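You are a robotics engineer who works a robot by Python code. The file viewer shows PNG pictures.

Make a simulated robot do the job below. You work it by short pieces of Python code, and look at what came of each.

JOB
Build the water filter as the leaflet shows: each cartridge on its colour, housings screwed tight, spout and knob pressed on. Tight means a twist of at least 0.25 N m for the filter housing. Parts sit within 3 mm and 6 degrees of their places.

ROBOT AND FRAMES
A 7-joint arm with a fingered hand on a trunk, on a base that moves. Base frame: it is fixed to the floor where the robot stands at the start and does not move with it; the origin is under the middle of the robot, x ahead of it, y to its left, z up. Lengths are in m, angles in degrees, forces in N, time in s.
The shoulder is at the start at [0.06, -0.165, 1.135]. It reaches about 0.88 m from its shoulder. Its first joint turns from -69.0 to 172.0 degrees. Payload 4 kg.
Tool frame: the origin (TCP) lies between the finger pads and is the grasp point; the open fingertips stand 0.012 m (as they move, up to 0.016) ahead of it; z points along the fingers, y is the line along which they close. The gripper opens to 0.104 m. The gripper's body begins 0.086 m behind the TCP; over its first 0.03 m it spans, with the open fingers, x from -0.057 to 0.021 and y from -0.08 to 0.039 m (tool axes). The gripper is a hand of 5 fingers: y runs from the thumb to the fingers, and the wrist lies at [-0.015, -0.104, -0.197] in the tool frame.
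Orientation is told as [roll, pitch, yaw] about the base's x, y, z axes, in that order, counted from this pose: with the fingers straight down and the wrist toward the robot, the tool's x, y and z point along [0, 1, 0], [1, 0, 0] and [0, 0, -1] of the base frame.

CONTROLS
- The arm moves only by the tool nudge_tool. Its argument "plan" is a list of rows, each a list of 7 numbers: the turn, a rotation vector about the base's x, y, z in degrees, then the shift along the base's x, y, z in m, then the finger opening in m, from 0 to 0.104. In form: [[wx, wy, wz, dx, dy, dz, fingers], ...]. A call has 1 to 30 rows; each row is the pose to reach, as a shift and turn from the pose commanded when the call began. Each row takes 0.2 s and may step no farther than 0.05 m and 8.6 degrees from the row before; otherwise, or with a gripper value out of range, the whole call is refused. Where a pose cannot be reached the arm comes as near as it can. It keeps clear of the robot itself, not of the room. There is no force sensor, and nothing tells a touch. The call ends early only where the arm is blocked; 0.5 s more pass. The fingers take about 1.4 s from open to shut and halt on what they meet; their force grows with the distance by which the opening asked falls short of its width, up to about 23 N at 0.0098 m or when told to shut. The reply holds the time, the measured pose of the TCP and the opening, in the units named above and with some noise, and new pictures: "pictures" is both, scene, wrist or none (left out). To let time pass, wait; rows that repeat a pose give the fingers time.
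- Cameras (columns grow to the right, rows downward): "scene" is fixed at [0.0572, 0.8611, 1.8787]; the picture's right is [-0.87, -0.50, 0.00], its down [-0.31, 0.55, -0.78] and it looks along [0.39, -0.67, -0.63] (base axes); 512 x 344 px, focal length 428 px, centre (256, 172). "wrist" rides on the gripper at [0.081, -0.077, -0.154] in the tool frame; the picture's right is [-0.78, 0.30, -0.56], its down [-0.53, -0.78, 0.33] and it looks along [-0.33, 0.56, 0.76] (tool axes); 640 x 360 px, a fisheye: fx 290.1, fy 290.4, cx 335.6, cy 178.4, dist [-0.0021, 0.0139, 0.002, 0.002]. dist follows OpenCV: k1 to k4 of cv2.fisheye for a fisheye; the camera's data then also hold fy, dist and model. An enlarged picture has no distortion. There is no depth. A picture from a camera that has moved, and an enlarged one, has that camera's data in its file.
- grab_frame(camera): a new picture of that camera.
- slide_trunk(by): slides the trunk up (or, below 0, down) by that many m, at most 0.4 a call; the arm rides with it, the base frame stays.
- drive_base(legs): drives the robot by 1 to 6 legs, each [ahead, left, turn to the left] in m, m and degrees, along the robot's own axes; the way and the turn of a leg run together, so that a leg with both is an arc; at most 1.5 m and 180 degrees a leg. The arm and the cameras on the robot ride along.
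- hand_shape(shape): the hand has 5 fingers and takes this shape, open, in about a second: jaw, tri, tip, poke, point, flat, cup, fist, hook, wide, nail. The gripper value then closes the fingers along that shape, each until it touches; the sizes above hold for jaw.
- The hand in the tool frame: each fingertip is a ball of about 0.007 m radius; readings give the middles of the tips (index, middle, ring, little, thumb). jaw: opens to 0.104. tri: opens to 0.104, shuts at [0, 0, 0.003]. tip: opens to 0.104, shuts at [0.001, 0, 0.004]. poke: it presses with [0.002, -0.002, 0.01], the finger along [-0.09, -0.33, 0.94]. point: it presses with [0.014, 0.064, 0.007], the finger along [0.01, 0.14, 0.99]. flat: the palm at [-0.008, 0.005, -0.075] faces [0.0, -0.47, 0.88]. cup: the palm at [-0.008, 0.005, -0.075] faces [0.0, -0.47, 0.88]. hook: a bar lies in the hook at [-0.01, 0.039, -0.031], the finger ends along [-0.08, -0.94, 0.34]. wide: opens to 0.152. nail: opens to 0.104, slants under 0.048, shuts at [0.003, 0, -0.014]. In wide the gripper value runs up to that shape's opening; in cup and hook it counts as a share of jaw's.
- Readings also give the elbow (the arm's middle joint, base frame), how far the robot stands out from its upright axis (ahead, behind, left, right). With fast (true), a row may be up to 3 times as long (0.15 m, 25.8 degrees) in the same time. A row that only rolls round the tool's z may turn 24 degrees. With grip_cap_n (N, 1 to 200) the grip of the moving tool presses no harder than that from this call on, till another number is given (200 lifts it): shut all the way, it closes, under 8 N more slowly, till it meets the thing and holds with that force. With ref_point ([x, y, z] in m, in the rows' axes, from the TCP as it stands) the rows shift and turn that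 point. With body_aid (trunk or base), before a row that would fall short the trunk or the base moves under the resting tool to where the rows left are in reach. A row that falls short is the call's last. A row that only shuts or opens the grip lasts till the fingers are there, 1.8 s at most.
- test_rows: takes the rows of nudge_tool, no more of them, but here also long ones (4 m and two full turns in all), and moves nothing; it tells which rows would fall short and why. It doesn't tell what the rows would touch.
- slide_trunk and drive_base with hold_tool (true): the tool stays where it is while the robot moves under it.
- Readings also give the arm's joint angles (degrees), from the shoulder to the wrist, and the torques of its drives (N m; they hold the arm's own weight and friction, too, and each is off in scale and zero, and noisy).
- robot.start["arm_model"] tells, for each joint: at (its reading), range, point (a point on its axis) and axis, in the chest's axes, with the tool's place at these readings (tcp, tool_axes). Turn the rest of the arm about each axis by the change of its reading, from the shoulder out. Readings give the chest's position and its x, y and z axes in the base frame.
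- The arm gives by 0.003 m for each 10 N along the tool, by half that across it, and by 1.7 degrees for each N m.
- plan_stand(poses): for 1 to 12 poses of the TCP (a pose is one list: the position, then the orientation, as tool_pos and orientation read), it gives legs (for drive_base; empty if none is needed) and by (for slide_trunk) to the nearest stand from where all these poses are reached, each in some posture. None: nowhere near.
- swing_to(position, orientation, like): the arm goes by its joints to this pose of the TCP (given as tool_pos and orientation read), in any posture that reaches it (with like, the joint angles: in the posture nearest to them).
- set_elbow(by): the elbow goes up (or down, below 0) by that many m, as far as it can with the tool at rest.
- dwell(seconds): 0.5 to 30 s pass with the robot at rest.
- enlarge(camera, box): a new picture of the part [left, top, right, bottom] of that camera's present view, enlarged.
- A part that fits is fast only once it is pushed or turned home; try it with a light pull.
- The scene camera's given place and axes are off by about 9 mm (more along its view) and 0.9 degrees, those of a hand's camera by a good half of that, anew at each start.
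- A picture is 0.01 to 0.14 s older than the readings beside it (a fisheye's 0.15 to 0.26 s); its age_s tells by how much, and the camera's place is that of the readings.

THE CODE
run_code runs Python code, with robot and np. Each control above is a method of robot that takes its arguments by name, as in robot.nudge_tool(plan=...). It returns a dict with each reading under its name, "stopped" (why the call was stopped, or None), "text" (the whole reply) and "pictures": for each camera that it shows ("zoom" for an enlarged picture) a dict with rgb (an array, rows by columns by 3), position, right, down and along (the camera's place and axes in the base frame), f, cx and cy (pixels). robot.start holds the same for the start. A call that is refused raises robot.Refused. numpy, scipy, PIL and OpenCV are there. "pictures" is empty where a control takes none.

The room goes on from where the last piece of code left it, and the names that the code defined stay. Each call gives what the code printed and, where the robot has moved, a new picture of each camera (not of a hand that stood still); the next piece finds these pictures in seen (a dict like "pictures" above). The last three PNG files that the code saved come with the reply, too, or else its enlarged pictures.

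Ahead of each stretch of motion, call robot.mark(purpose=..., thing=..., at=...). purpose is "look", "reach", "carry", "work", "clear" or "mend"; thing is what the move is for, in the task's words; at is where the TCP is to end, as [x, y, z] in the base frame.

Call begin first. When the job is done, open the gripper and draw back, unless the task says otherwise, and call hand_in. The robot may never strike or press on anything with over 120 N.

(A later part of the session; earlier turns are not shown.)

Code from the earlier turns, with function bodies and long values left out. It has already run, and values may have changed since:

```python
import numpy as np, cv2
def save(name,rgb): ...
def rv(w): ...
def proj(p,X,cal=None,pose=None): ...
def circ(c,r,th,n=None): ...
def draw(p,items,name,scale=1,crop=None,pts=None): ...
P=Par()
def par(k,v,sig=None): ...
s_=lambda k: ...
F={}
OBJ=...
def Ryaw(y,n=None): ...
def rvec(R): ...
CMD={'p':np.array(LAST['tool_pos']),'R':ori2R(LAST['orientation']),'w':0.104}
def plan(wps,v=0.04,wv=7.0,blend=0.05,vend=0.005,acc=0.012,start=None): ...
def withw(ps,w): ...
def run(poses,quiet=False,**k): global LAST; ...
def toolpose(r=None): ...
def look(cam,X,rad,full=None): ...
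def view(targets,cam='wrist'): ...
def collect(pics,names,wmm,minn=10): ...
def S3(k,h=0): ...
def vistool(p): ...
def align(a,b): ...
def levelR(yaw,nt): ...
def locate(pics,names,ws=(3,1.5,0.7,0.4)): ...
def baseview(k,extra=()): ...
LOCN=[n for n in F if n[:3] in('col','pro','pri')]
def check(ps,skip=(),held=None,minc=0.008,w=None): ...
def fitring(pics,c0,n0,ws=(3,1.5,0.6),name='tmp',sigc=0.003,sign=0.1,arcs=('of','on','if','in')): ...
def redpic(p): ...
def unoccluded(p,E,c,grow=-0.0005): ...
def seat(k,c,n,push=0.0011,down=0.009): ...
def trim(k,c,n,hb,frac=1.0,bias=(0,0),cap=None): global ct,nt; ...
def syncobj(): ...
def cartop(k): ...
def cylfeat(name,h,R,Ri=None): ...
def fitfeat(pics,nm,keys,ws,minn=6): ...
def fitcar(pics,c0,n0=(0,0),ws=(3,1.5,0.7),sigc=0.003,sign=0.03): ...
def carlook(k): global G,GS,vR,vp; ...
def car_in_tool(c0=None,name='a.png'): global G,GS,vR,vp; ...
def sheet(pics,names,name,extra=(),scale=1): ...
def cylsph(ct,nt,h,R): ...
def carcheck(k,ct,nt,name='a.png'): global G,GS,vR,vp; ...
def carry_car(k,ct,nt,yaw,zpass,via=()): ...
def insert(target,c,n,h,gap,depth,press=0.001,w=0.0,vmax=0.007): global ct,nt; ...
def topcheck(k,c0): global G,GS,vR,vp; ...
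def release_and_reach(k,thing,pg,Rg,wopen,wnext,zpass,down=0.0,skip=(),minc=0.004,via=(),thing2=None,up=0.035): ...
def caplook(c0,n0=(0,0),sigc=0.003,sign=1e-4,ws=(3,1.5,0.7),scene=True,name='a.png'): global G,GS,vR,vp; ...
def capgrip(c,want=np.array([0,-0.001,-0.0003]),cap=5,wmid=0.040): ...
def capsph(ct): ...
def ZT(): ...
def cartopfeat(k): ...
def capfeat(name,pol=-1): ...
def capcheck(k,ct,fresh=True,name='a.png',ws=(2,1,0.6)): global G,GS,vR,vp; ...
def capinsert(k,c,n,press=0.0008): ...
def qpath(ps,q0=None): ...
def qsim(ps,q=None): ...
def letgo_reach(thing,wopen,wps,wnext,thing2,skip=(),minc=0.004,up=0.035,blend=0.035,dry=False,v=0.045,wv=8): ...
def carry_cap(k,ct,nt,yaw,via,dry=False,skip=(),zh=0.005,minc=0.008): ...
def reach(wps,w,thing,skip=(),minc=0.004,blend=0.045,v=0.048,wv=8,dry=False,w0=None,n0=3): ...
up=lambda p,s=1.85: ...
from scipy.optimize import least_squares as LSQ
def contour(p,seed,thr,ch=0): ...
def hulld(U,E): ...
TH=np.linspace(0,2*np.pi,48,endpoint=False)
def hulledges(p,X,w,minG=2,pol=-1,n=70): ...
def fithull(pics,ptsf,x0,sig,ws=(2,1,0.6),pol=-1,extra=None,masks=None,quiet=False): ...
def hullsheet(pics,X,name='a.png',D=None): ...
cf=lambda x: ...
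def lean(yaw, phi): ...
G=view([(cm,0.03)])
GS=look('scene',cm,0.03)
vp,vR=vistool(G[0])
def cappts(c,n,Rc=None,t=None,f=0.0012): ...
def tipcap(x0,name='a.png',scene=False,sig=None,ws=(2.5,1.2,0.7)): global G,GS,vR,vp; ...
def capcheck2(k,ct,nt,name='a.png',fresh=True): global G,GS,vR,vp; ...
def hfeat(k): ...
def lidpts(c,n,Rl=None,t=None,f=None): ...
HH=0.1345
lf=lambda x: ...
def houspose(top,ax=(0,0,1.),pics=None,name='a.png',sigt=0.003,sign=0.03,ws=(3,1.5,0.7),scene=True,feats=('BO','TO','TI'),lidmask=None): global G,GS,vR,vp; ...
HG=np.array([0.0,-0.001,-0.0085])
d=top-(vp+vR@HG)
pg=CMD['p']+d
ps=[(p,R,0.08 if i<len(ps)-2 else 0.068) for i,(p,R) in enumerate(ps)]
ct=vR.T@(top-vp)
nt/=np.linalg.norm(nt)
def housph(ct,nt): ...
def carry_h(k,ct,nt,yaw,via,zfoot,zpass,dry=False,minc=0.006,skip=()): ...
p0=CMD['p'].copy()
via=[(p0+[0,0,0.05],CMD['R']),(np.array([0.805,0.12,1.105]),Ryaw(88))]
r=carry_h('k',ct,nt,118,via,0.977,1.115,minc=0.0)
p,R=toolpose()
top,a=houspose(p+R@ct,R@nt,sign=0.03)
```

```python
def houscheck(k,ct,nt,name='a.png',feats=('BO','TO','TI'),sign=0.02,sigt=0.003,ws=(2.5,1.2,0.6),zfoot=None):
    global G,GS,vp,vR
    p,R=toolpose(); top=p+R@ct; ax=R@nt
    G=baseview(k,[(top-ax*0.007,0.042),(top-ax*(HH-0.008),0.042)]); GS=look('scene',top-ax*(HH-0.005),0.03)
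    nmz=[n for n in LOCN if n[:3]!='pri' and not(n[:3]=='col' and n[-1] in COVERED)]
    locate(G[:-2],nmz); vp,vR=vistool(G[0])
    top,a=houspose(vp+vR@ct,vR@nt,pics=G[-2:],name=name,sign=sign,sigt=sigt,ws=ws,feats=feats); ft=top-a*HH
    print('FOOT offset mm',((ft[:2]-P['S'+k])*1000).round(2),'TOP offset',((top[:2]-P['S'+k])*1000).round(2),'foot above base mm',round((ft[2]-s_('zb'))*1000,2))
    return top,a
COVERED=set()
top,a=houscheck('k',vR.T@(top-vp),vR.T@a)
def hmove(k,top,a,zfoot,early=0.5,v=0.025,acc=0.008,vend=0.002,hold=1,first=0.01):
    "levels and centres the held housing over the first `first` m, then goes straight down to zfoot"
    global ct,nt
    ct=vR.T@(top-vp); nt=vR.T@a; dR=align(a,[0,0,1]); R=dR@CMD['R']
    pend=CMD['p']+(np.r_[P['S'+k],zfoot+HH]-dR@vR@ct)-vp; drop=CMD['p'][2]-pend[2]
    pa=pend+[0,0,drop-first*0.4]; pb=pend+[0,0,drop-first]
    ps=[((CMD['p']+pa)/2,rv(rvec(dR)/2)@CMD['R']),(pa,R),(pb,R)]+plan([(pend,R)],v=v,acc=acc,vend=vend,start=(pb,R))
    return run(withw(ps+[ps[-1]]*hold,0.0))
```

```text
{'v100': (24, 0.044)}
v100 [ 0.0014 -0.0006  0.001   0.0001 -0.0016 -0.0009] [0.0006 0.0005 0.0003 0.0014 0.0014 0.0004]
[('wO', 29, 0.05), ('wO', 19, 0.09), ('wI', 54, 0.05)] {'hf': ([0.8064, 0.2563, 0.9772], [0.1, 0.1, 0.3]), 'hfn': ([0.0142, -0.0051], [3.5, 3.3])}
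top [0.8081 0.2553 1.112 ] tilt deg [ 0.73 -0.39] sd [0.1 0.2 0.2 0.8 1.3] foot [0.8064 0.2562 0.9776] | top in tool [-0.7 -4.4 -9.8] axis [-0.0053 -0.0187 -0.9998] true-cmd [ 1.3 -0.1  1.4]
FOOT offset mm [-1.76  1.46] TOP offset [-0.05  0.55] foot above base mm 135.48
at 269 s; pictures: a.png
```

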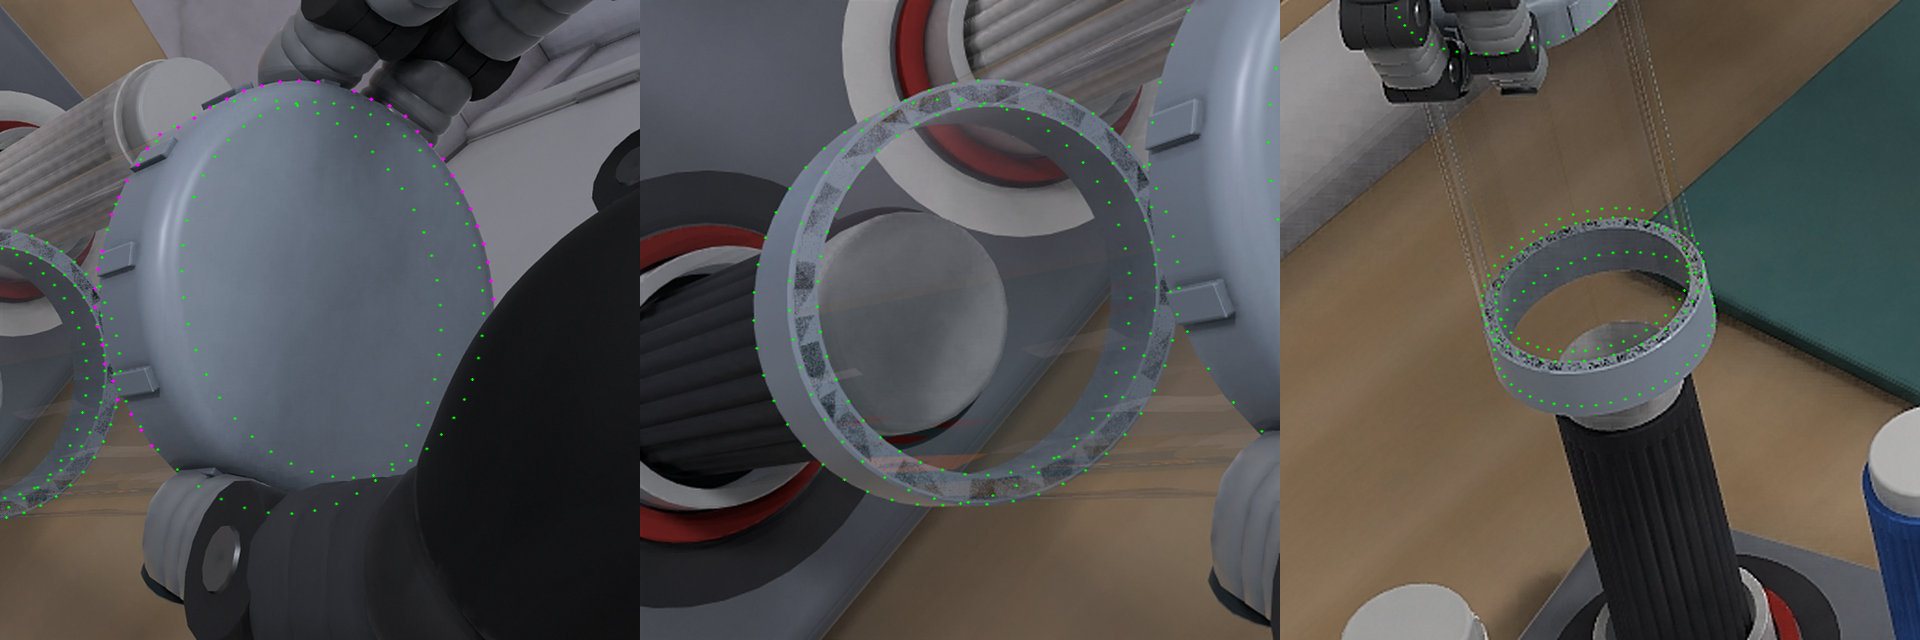

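```python
HGS=look('scene',top-a*0.007,0.03)
par('hf',top-a*HH-[0,0,0.002],0.003); par('hfn',a[:2],0.002); hfeat('hf')
for k_ in('Rho','Rhi','hhr'): par(k_,P[k_],0.001)
fitfeat([G[-1],GS],['hfBO','hfTO','hfTI'],('hf','hfn','Rho','Rhi','hhr'),(2,1,0.6))
print('foot offset',(P['hf']-S3('k'))*1000,[s_(k_)*1000 for k_ in('Rho','Rhi','hhr')])
y,D=fithull([G[-2],HGS],lambda y:lidpts(y[:3],a[:2],y[3],y[4],y[5]),[*(top-[0,0,0.0015]),0.0283,0.014,0.004],[0.003]*3+[0.001,0.001,0.001],ws=(2,1,0.6),pol=0)
print('lid',y[3:]*1000,'height',np.linalg.norm(y[:3]-P['hf']),'tilt',np.degrees((y[:2]-P['hf'][:2])/HH))
sheet([G[-1],GS],['hfBO','hfTO','hfTI'],'a.png'); hullsheet([G[-2],HGS],lidpts(y[:3],a[:2],*y[3:])[np.r_[0:48,192:240]],'b.png',D=D)
```

```text
[('wO', 29, 0.03), ('wO', 19, 0.08), ('wI', 54, 0.04), ('sO', 21, np.float64(0.35)), ('sO', 16, np.float64(0.22)), ('sI', 47, np.float64(0.38))] {'hf': ([0.8068, 0.2573, 0.9746], [0.1, 0.1, 0.3]), 'hfn': ([0.013, -0.007], [1.9, 1.9]), 'Rho': ([0.0283], [0.1]), 'Rhi': ([0.0246], [0.0]), 'hhr': ([0.0161], [0.3])}
foot offset [ -1.3423   2.55   132.5701] [np.float64(28.321379643680224), np.float64(24.573397288847218), np.float64(16.10652652689352)]
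fit [0.8086 0.256  1.1107 0.0285 0.0145 0.0036] sd [0.3 0.2 0.8 0.3 0.8 1. ] [(37, 1.03), (26, 0.29)]
lid [28.4966 14.5173  3.5906] height 0.13606386796075493 tilt [ 0.7884 -0.5434]
at 269 s; pictures: a.png, b.png
```

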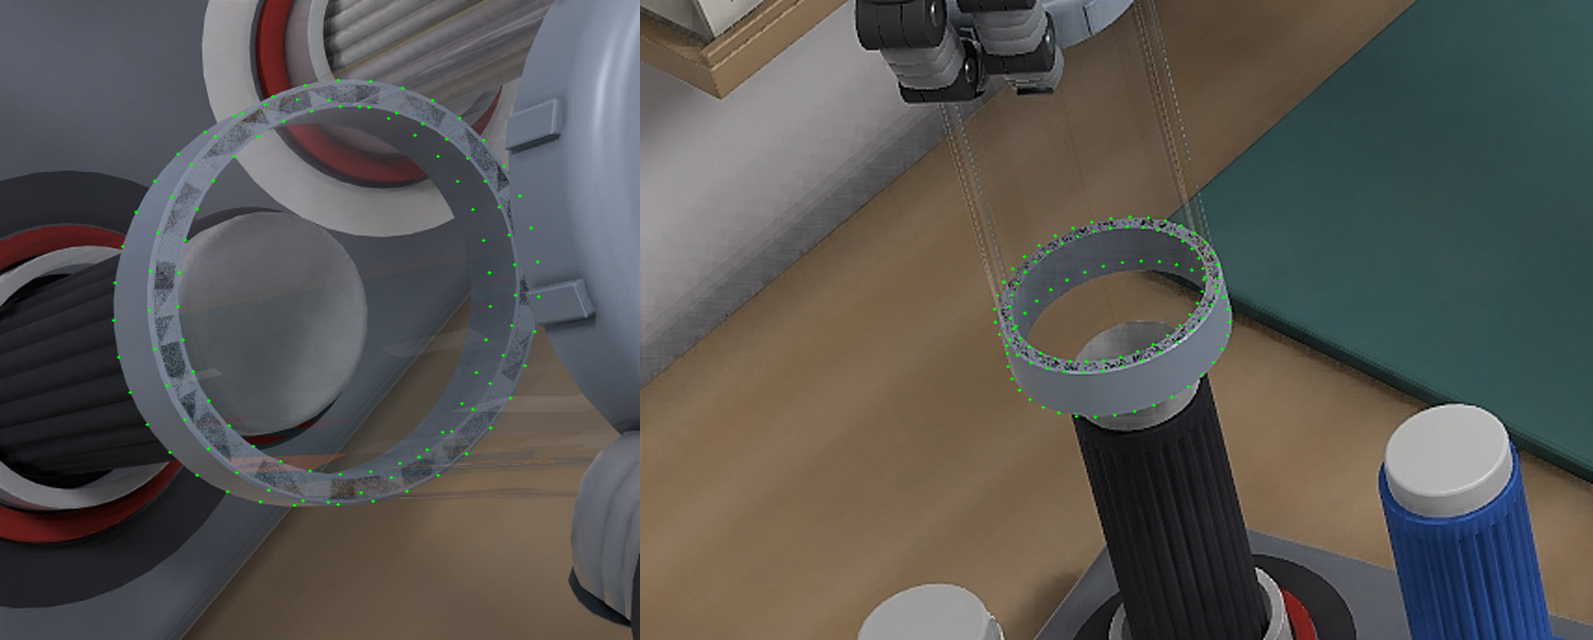

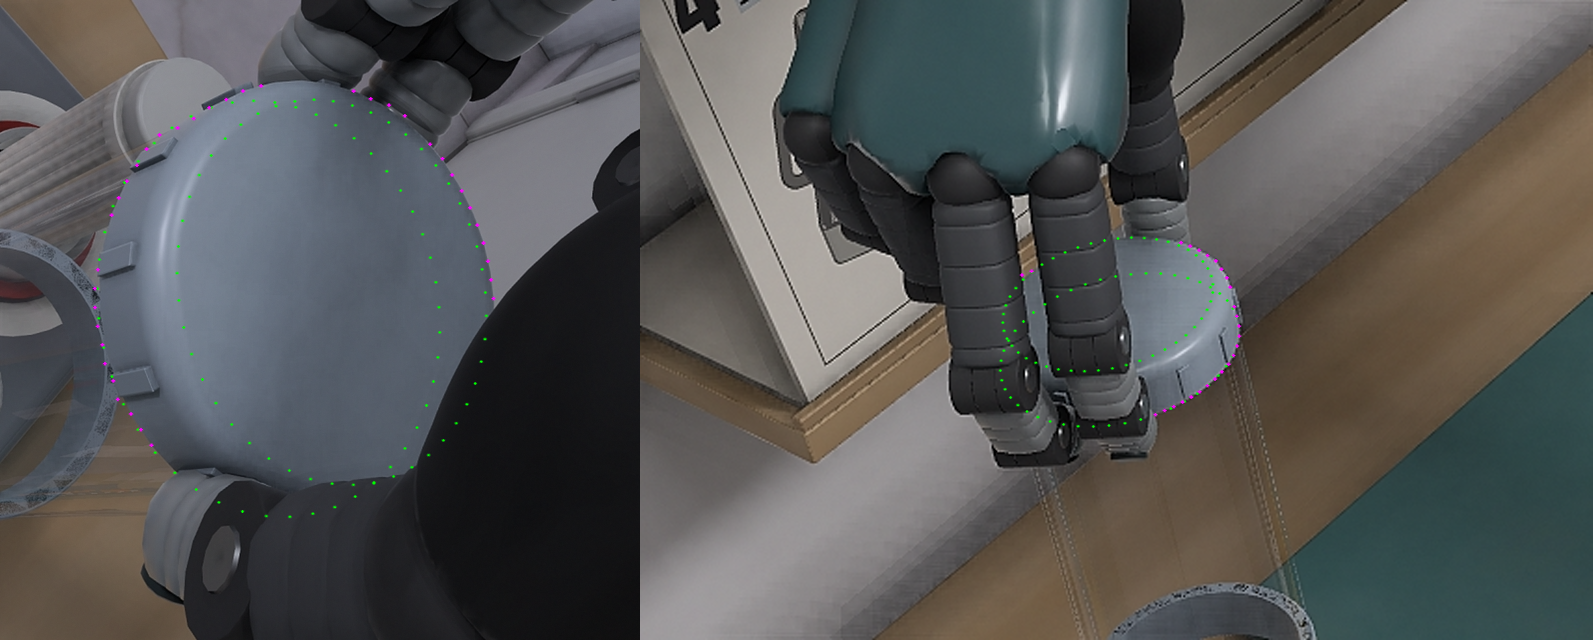

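```python
P['Rho'][:]=0.0282; P['Rhi'][:]=0.0245; P['hhr'][:]=0.016; LID=[0.0284,0.0142,0.0038]; HH=0.135
def houspose(top,ax=(0,0,1.),pics=None,name='a.png',sigt=0.003,sign=0.03,ws=(3,1.5,0.7),scene=True,feats=('BO','TO','TI')):
    global G,GS,vp,vR
    top=np.array(top); ax=np.array(ax,float)
    if pics is None:
        G=view([(top-ax*0.007,0.042),(top-ax*(HH-0.008),0.042)]); vp,vR=vistool(G[0]); pics=G
        GS=look('scene',top-ax*(HH-0.01),0.03)
    y,D=fithull([pics[0]],lf,np.r_[top,ax[:2]],[sigt]*3+[0.004]*2,ws=ws,pol=0,quiet=True)
    fp=[pics[1]]+([GS] if scene else []); nm=['hf'+f for f in feats]
    par('hf',top-ax*HH,sigt); par('hfn',ax[:2],0.004); hfeat('hf'); F['hfBO'][1]['pol']=0; F['hfTO'][1]['pol']=0; fitfeat(fp,nm,('hf','hfn'),ws)
    N=collect(fp,nm,0.6,6); E0=D[0][1]; s0=max(0.5,0.0002*pics[0]['f']/0.18)
    def f(x):
        a=rv([-x[4],x[3],0])[:,2]; P['hf'][:]=x[:3]-a*HH; P['hfn'][:]=x[3:]
        return np.concatenate([hulld(proj(pics[0],lf(x)),E0)/s0*0.4]+[o()*0.4 for o in N]+[(x-np.r_[top,ax[:2]])/np.r_[[sigt]*3,[sign]*2]])
    a0=y[:3]-P['hf']; a0/=np.linalg.norm(a0)
    s=LSQ(f,np.r_[P['hf']+a0*HH,a0[:2]],x_scale=[1e-3]*3+[0.01]*2,loss='cauchy'); x=s.x; f(x); sd=np.sqrt(np.diag(np.linalg.inv(s.jac.T@s.jac)))
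    a=rv([-x[4],x[3],0])[:,2]; print('top',x[:3].round(4),'tilt deg',np.degrees(x[3:]).round(2),'sd',(sd*1000).round(1),'| top in tool',(vR.T@(x[:3]-vp)*1000).round(1),'axis',(vR.T@a).round(4),'true-cmd',((vp-CMD['p'])*1000).round(1))
    X=np.vstack([lf(x)[np.r_[0:48,192:240]]]+[circ(*F['hf'+q][0]()[:2],TH,x[3:]) for q in('BO','TI')])
    hullsheet(list(pics[:2])+[GS],X,name,D=D); return x[:3],a
top,a=houspose(top-[0,0,0.002],a,pics=G[-2:],ws=(2,1,0.6)); print((top-a*HH-S3('k'))*1000)
robot.mark(purpose='carry',thing='filter housing',at=[0.808,0.255,0.975])
r=hmove('k',top,a,s_('zb')+0.0175+0.0045,first=0.012); print(r['fingertips'])
top,a=houscheck('k',ct,nt)
```

```text
[('wO', 30, 0.09), ('wO', 22, 0.17), ('wI', 54, 0.09), ('sO', 28, np.float64(0.24)), ('sO', 24, np.float64(0.55)), ('sI', 53, np.float64(0.37))] {'hf': ([0.8067, 0.2572, 0.9748], [0.1, 0.1, 0.1]), 'hfn': ([0.014, -0.0083], [3.3, 3.1])}
top [0.8086 0.2565 1.1098] tilt deg [ 0.79 -0.3 ] sd [0.2 0.2 0.1 1.4 1.7] | top in tool [-1.7 -3.5 -7.6] axis [-0.007  -0.0179 -0.9998] true-cmd [ 1.3 -0.1  1.4]
[ -1.4337   2.4458 132.7692]
t 271.7 pos [0.8045, 0.2573, 0.9886] ori [-0.2, 1.1, 118.1] w 0.0474 stopped None
  q [80.5, 37.3, -76.3, 70.8, 111.7, -77.4, -63.4] tq [14.8, -0.11, 7.95, 1.26, 1.04, 0.36, -0.07]
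  err mm [ 0.7  0.3 -1.4] deg [0.01 0.22 0.1 ] elbow [0.6692, -0.0843, 1.1679]
[[0.0092, 0.0281, 0.0042], [-0.008, 0.0284, 0.0046], [-0.0243, -0.0053, -0.0651], [-0.0369, -0.0046, -0.071], [0.0, -0.0369, 0.0034]]
{'v101': (12, 0.055)}
v101 [ 0.0001 -0.0002  0.0004  0.0008  0.0005 -0.0023] [0.0004 0.0004 0.0002 0.0013 0.0013 0.0004]
[('wO', 30, 0.08), ('wO', 14, 0.18), ('wI', 39, 0.03), ('sO', 26, np.float64(0.1)), ('sO', 13, np.float64(0.57)), ('sI', 44, np.float64(0.17))] {'hf': ([0.8069, 0.2539, 0.8638], [0.1, 0.1, 0.2]), 'hfn': ([0.004, 0.0024], [3.4, 3.2])}
top [0.8073 0.2542 0.9988] tilt deg [0.14 0.11] sd [0.2 0.2 0.1 1.3 1.4] | top in tool [-1.5 -3.8 -8.4] axis [-0.008  -0.0179 -0.9998] true-cmd [ 0.5 -0.3  0.4]
FOOT offset mm [-1.2  -0.78] TOP offset [-0.86 -0.53] foot above base mm 21.74
at 272 s; pictures: scene, wrist, a.png
```

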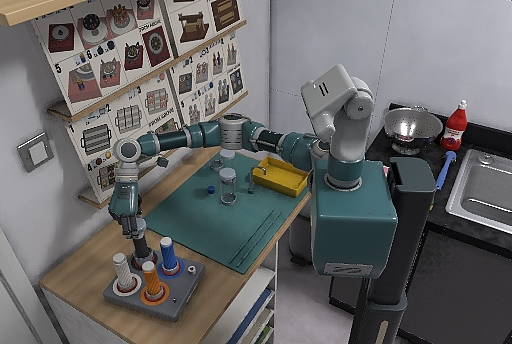

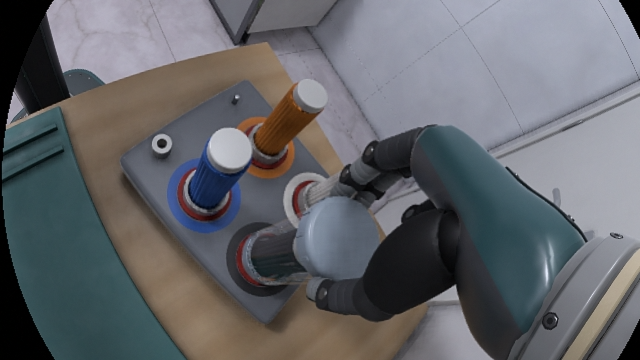

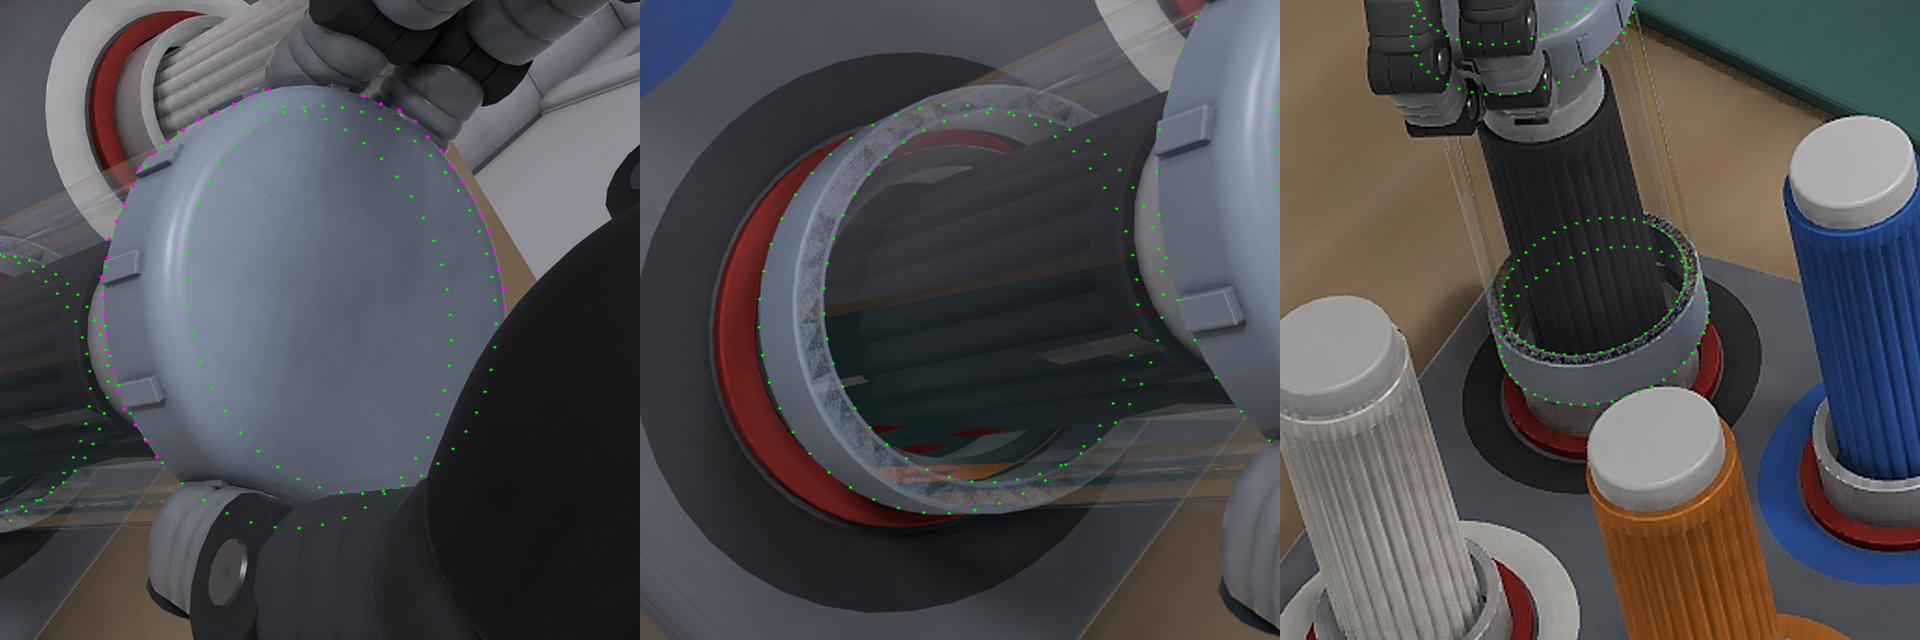

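```python
r=hmove('k',top,a,s_('zb')+0.013,first=0.003,v=0.003,acc=0.002,vend=0.001,hold=0); print(r['fingertips'])
top,a=houscheck('k',ct,nt)
```

```text
t 273.5 pos [0.8065, 0.2583, 0.9857] ori [-0.4, 0.9, 118.0] w 0.0471 stopped None
  q [80.0, 36.9, -76.2, 70.1, 111.4, -77.1, -63.9] tq [11.38, -0.64, 4.93, 1.41, 0.44, 0.0, -0.1]
  err mm [1.8 0.7 4.4] deg [0.17 0.28 0.01] elbow [0.6702, -0.0784, 1.1667]
[[0.0093, 0.0268, 0.0046], [-0.0091, 0.0276, 0.0036], [-0.0247, -0.0042, -0.0647], [-0.0369, -0.0046, -0.071], [0.0007, -0.0365, 0.0033]]
{'v102': (12, 0.054)}
v102 [-0.0003 -0.0014  0.0003 -0.0013 -0.0009 -0.0003] [0.0004 0.0004 0.0003 0.0014 0.0013 0.0004]
[('wO', 28, 0.07), ('wO', 12, 0.19), ('wI', 40, 0.05), ('sO', 23, np.float64(0.12)), ('sO', 13, np.float64(0.23)), ('sI', 43, np.float64(0.12))] {'hf': ([0.8098, 0.2549, 0.8598], [0.1, 0.1, 0.2]), 'hfn': ([0.0007, 0.0015], [3.3, 3.3])}
top [0.8089 0.255  0.9949] tilt deg [-0.45  0.08] sd [0.2 0.2 0.1 1.4 1.4] | top in tool [-1.6 -3.9 -9. ] axis [-0.0006 -0.0127 -0.9999] true-cmd [1.1 0.  4.5]
FOOT offset mm [1.81 0.13] TOP offset [0.74 0.33] foot above base mm 17.82
at 274 s; pictures: scene, wrist, a.png
```

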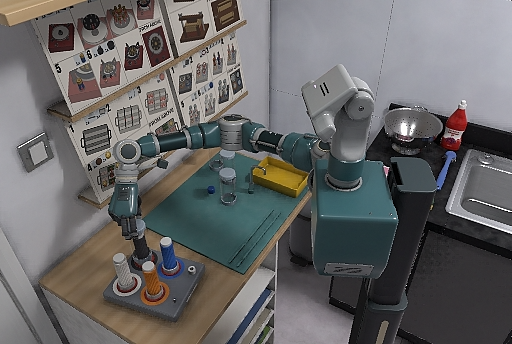

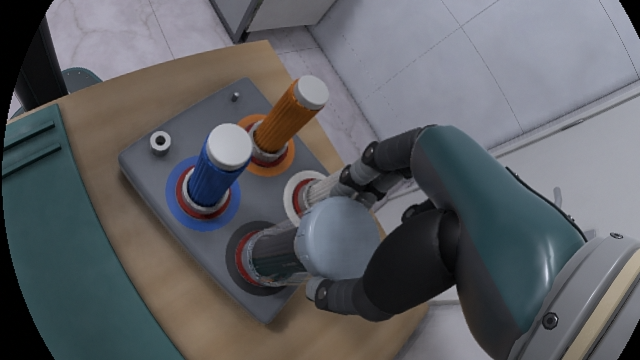

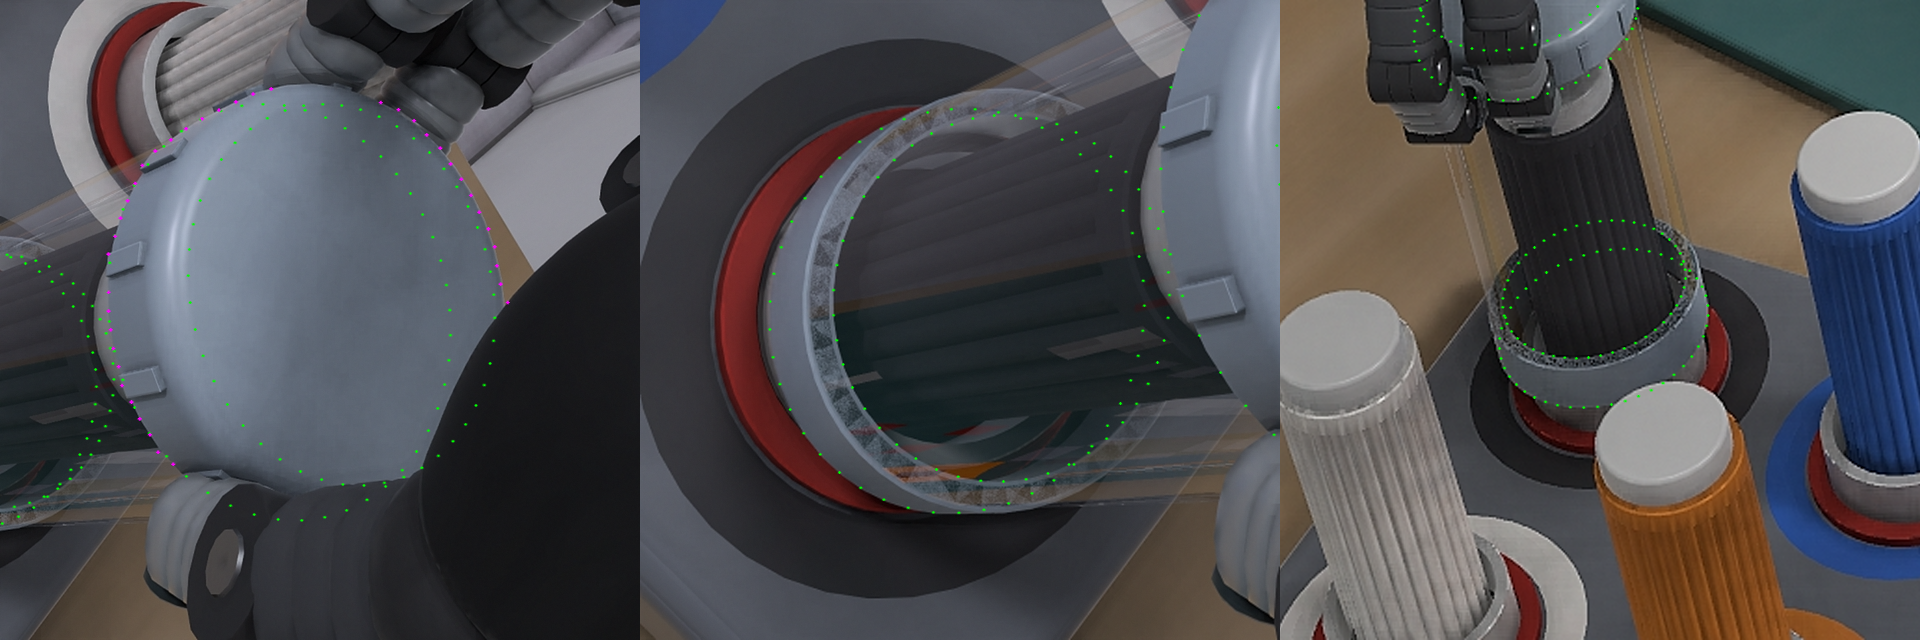

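```python
it=[(S3('k',0.0175),s_('Rco')),(S3('k',0.0),s_('Rpo')),(S3('k',0.0034),s_('Rco')),(top-a*HH,s_('Rho'))]
im=draw(GS,it,None,scale=6,crop=(165,110,345,280)); im0=draw(GS,[],None,scale=6,crop=(165,110,345,280))
save('a.png',np.hstack([im0[:,:960],im[:,:960]]))
im=draw(G[-1],it,None,scale=1.5); im0=draw(G[-1],[],None,scale=1.5); save('b.png',np.hstack([im0,im]))
```

```text
at 274 s; pictures: a.png, b.png
```

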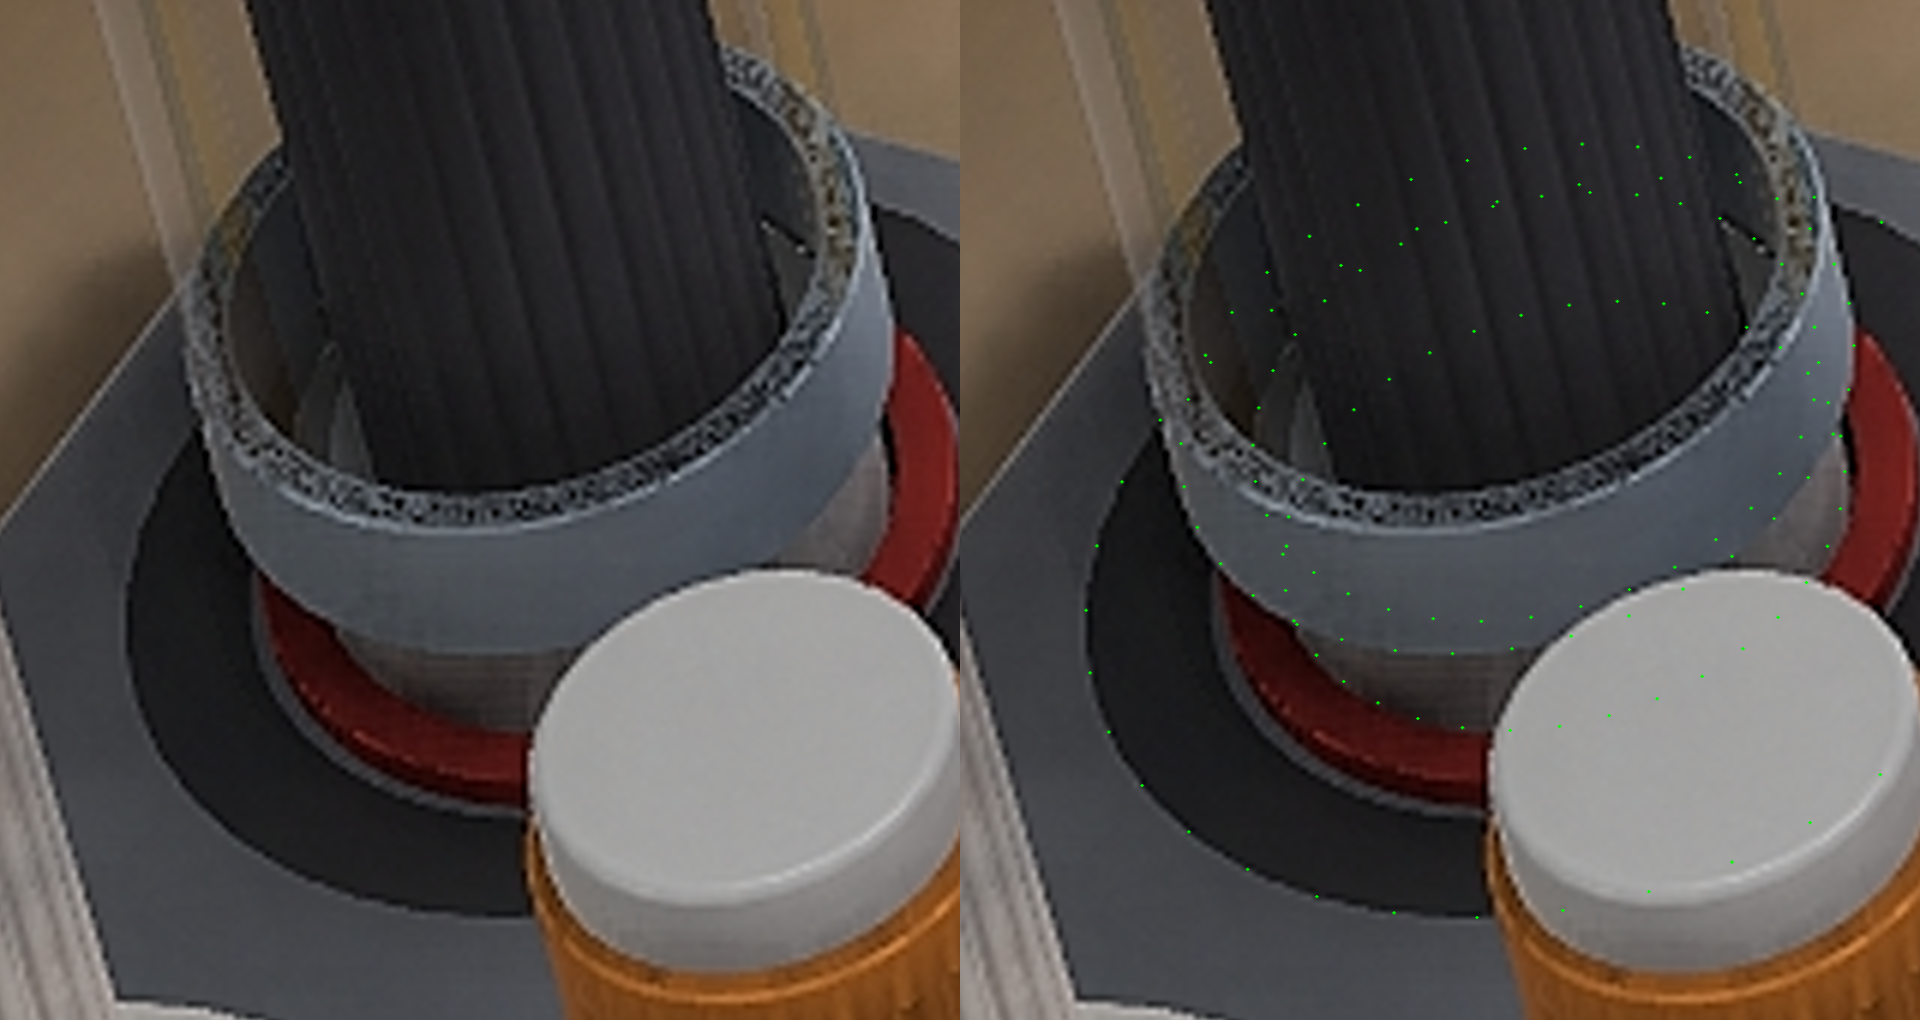

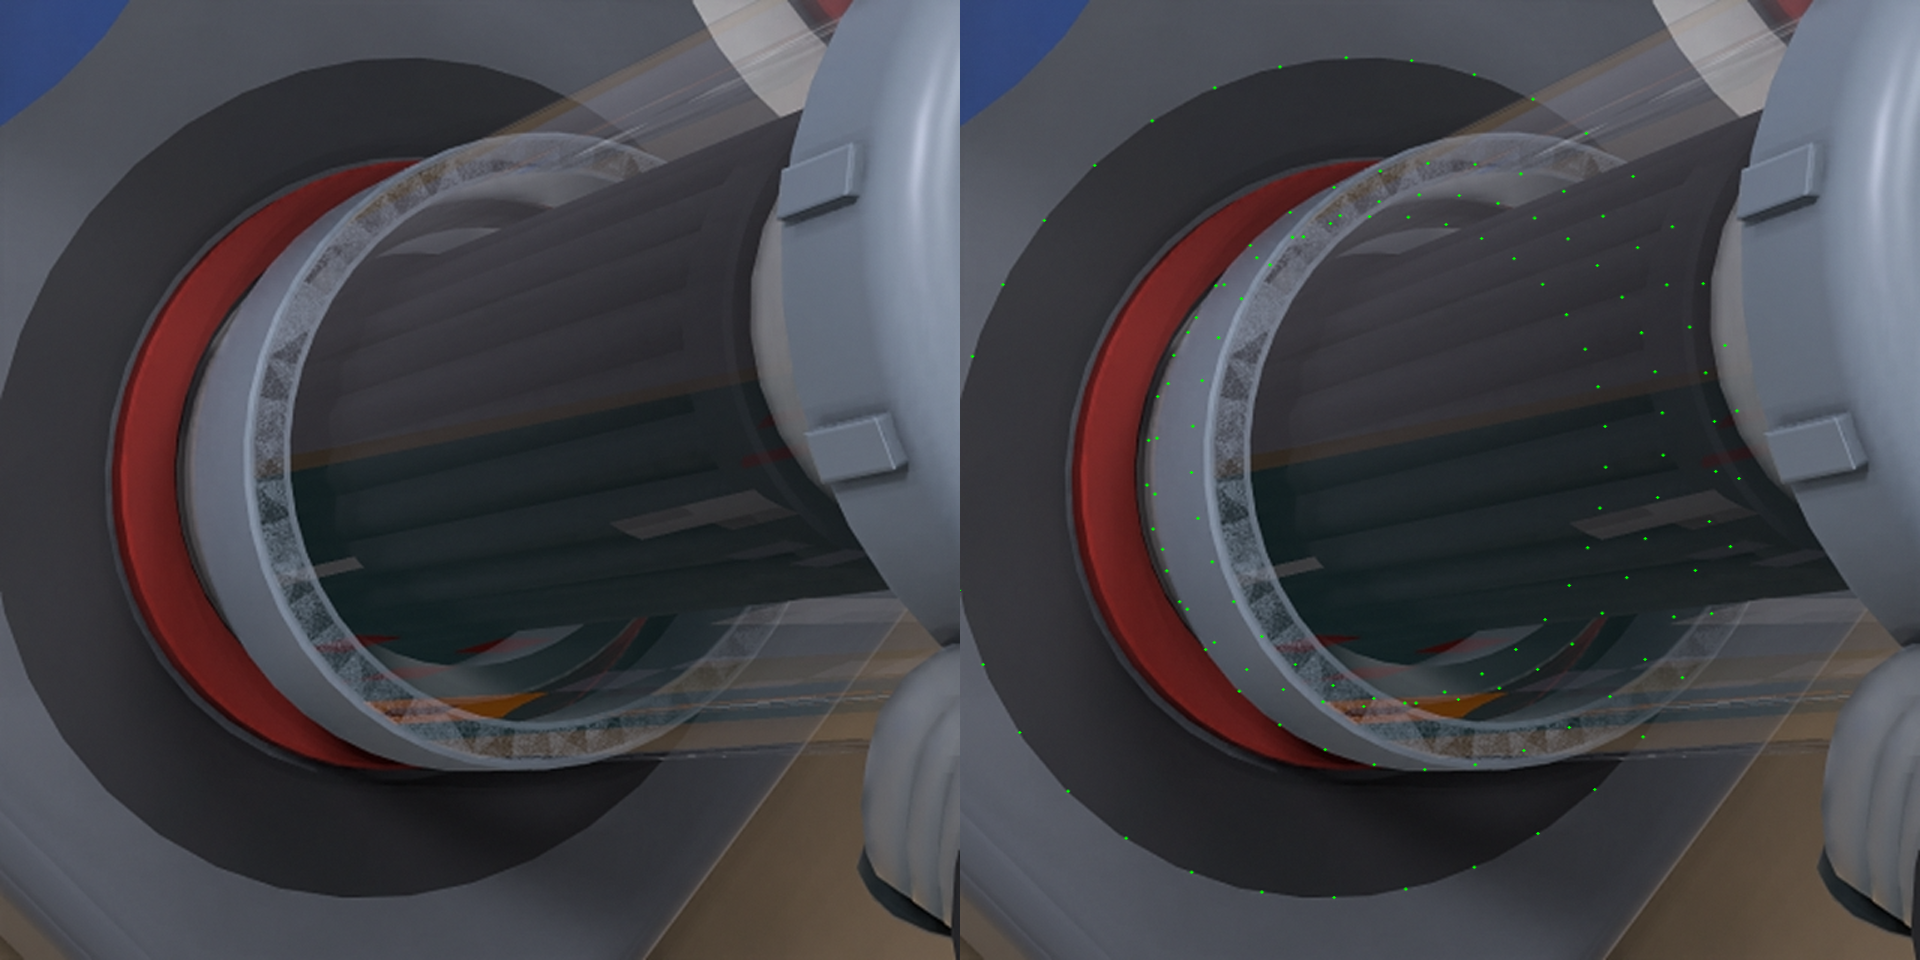

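```python
robot.mark(purpose='mend',thing='filter housing',at=[0.808,0.255,0.98])
p0=CMD['p'].copy(); R0=CMD['R']; ct=vR.T@(top-vp); nt=vR.T@a
r=run([(p0+[0,0,0.003],R0,0),(p0+[-0.0004,0,0.0052],R0,0),(p0+[-0.0009,0,0.0052],R0,0)]); print(r['fingertips'])
top,a=houscheck('k',ct,nt)
```

```text
t 274.4 pos [0.806, 0.2571, 0.9859] ori [-0.2, 1.0, 118.1] w 0.0471 stopped None
  q [80.0, 37.2, -76.0, 70.7, 111.4, -77.4, -63.6] tq [14.16, 1.5, 7.67, 2.12, 0.97, 0.36, -0.02]
  err mm [ 2.2 -0.5 -0.6] deg [-0.01  0.41  0.1 ] elbow [0.67, -0.08, 1.1651]
[[0.0093, 0.0268, 0.0046], [-0.0091, 0.0276, 0.0036], [-0.0247, -0.0042, -0.0647], [-0.0369, -0.0046, -0.071], [0.0007, -0.0365, 0.0033]]
{'v103': (12, 0.054)}
v103 [-0.0002 -0.0013 -0.0002 -0.0013  0.0016 -0.0002] [0.0004 0.0004 0.0003 0.0014 0.0013 0.0004]
[('wO', 28, 0.05), ('wO', 12, 0.15), ('wI', 42, 0.03), ('sO', 22, np.float64(0.11)), ('sO', 14, np.float64(0.35)), ('sI', 44, np.float64(0.09))] {'hf': ([0.8098, 0.2548, 0.8601], [0.1, 0.1, 0.2]), 'hfn': ([-0.005, 0.0031], [3.3, 3.3])}
top [0.8086 0.2545 0.9951] tilt deg [-0.52 -0.21] sd [0.2 0.2 0.1 1.4 1.6] | top in tool [-1.5 -4.  -8.5] axis [ 0.0066 -0.018  -0.9998] true-cmd [ 1.7 -0.4 -0. ]
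FOOT offset mm [1.69 0.23] TOP offset [ 0.46 -0.26] foot above base mm 18.02
at 274 s; pictures: scene, wrist, a.png
```

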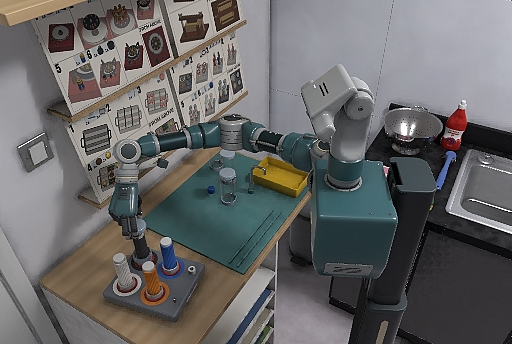

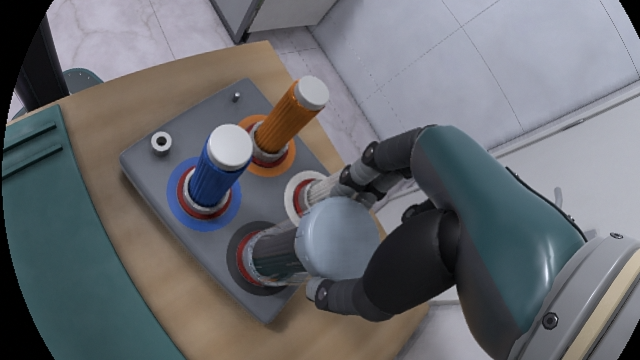

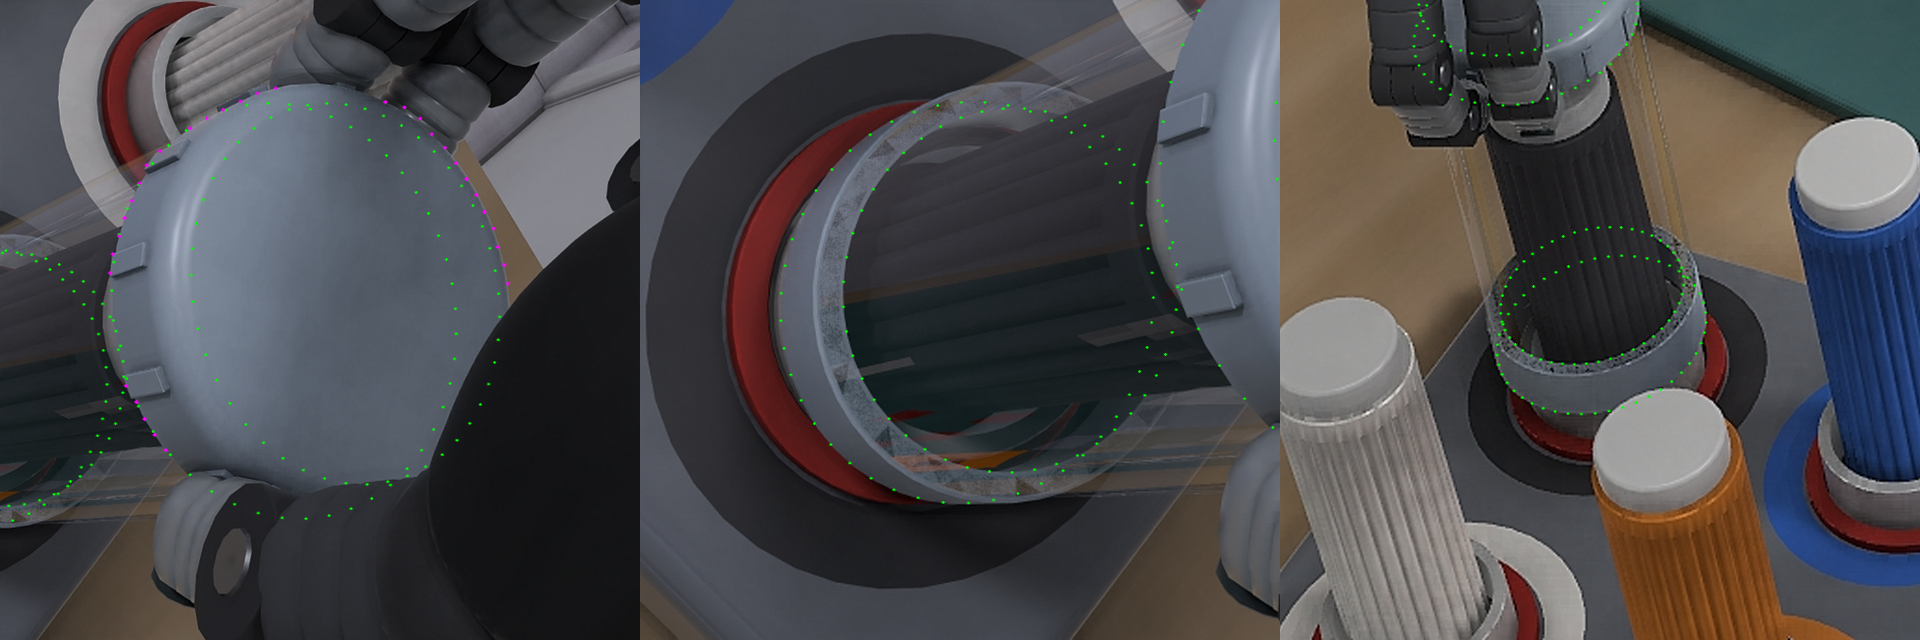

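```python
p0=CMD['p'].copy(); ct=vR.T@(top-vp); nt=vR.T@a
r=run([(p0+[-0.0003,0,0.0022],R0,0),(p0+[-0.0005,0,0.0022],R0,0)]); print(r['fingertips'])
top,a=houscheck('k',ct,nt)
```

```text
t 275.0 pos [0.8044, 0.2565, 0.9897] ori [-0.2, 1.0, 118.1] w 0.0467 stopped None
  q [80.2, 37.3, -75.9, 70.9, 111.4, -77.5, -63.3] tq [14.7, 0.99, 7.91, 2.2, 1.0, 0.41, -0.02]
  err mm [ 1.1 -1.1  1. ] deg [-0.01  0.41  0.1 ] elbow [0.6671, -0.0817, 1.1697]
[[0.0093, 0.0268, 0.0046], [-0.0091, 0.0276, 0.0036], [-0.0247, -0.0042, -0.0647], [-0.0369, -0.0046, -0.071], [-0.0013, -0.0373, 0.0039]]
{'v104': (12, 0.051)}
v104 [-0.0001 -0.0005  0.0002  0.0008  0.0003  0.0003] [0.0004 0.0004 0.0003 0.0014 0.0013 0.0004]
[('wO', 28, 0.05), ('wO', 11, 0.15), ('wI', 40, 0.08), ('sO', 27, np.float64(0.17)), ('sO', 13, np.float64(0.23)), ('sI', 45, np.float64(0.15))] {'hf': ([0.8103, 0.2552, 0.8624], [0.1, 0.1, 0.2]), 'hfn': ([-0.0119, -0.006], [3.3, 3.3])}
top [0.8072 0.2538 0.9974] tilt deg [-1.35 -0.63] sd [0.2 0.2 0.1 1.3 1.4] | top in tool [-1.6 -4.1 -8.6] axis [ 0.0212 -0.0168 -0.9996] true-cmd [ 0.7 -1.1 -0. ]
FOOT offset mm [2.28 0.57] TOP offset [-0.9  -0.92] foot above base mm 20.35
at 275 s; pictures: scene, wrist, a.png
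```

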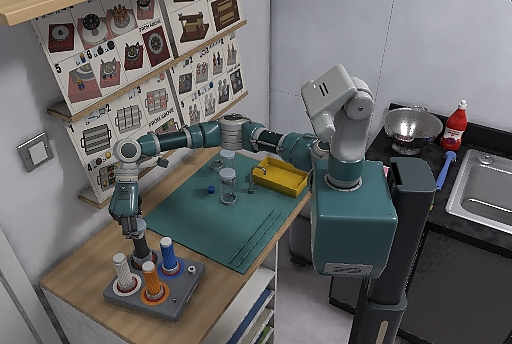

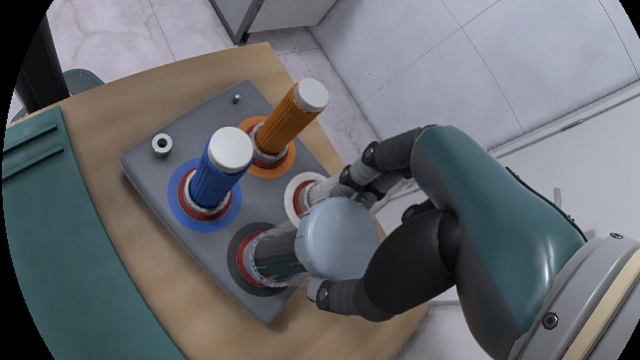

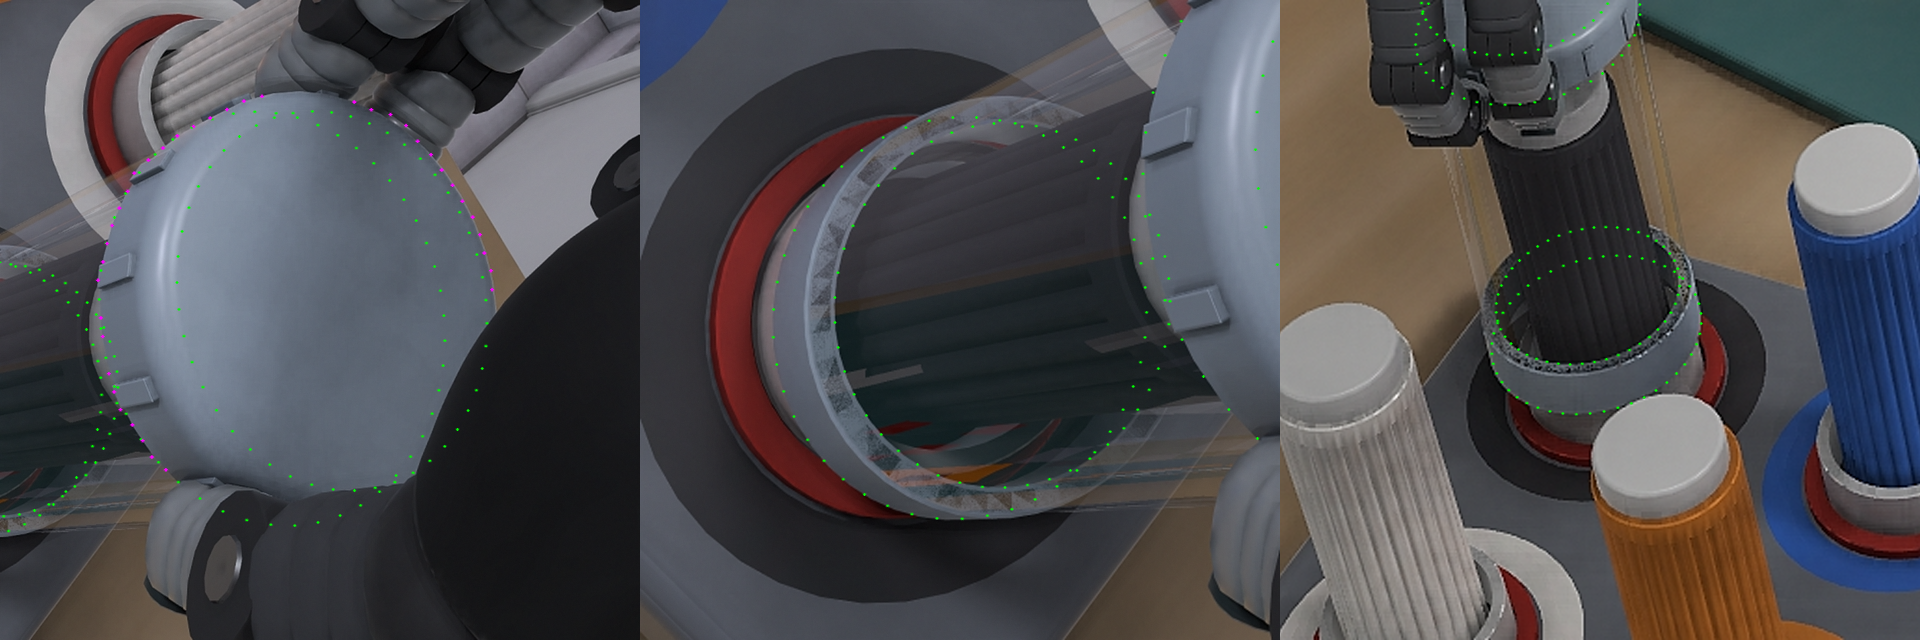

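```python
def htrim(k,top,a,zfoot,gain=1.0,n=2):
    global ct,nt
    ct=vR.T@(top-vp); nt=vR.T@a; dR=align(a,[0,0,1]); R=dR@CMD['R']
    pend=CMD['p']+(np.r_[P['S'+k],zfoot+HH]-dR@vR@ct)-vp
    return run([((CMD['p']+pend)/2,rv(rvec(dR)/2)@CMD['R'],0),(pend,R,0)]+[(pend,R,0)]*(n-2))
r=htrim('k',top,a,s_('zb')+0.0195); print(r['fingertips'])
top,a=houscheck('k',ct,nt)
```

```text
t 275.9 pos [0.8045, 0.258, 0.9871] ori [0.8, 0.9, 118.1] w 0.0467 stopped None
  q [80.2, 36.5, -75.9, 69.3, 111.9, -78.5, -63.6] tq [15.33, 0.11, 7.78, 1.6, 0.96, 0.25, -0.08]
  err mm [ 0.5 -0.4 -0.8] deg [ 0.24 -0.01  0.08] elbow [0.674, -0.0775, 1.1642]
[[0.0093, 0.0268, 0.0046], [-0.0091, 0.0276, 0.0036], [-0.0247, -0.0042, -0.0647], [-0.0369, -0.0046, -0.071], [-0.0013, -0.0373, 0.0039]]
{'v105': (12, 0.051)}
v105 [-0.0007 -0.0011  0.0004  0.0006  0.0008  0.001 ] [0.0004 0.0004 0.0003 0.0014 0.0013 0.0004]
[('wO', 28, 0.09), ('wO', 12, 0.1), ('wI', 40, 0.04), ('sO', 23, np.float64(0.13)), ('sO', 14, np.float64(0.42)), ('sI', 45, np.float64(0.08))] {'hf': ([0.8091, 0.2552, 0.8613], [0.1, 0.1, 0.2]), 'hfn': ([-0.0031, -0.0018], [3.3, 3.3])}
top [0.8087 0.2548 0.9963] tilt deg [-0.19 -0.17] sd [0.2 0.2 0.1 1.3 1.4] | top in tool [-1.8 -4.1 -8.7] axis [ 0.0198 -0.0171 -0.9997] true-cmd [ 1.1 -1.  -0.4]
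FOOT offset mm [0.97 0.52] TOP offset [0.52 0.11] foot above base mm 19.19
at 276 s; pictures: scene, wrist, a.png
```

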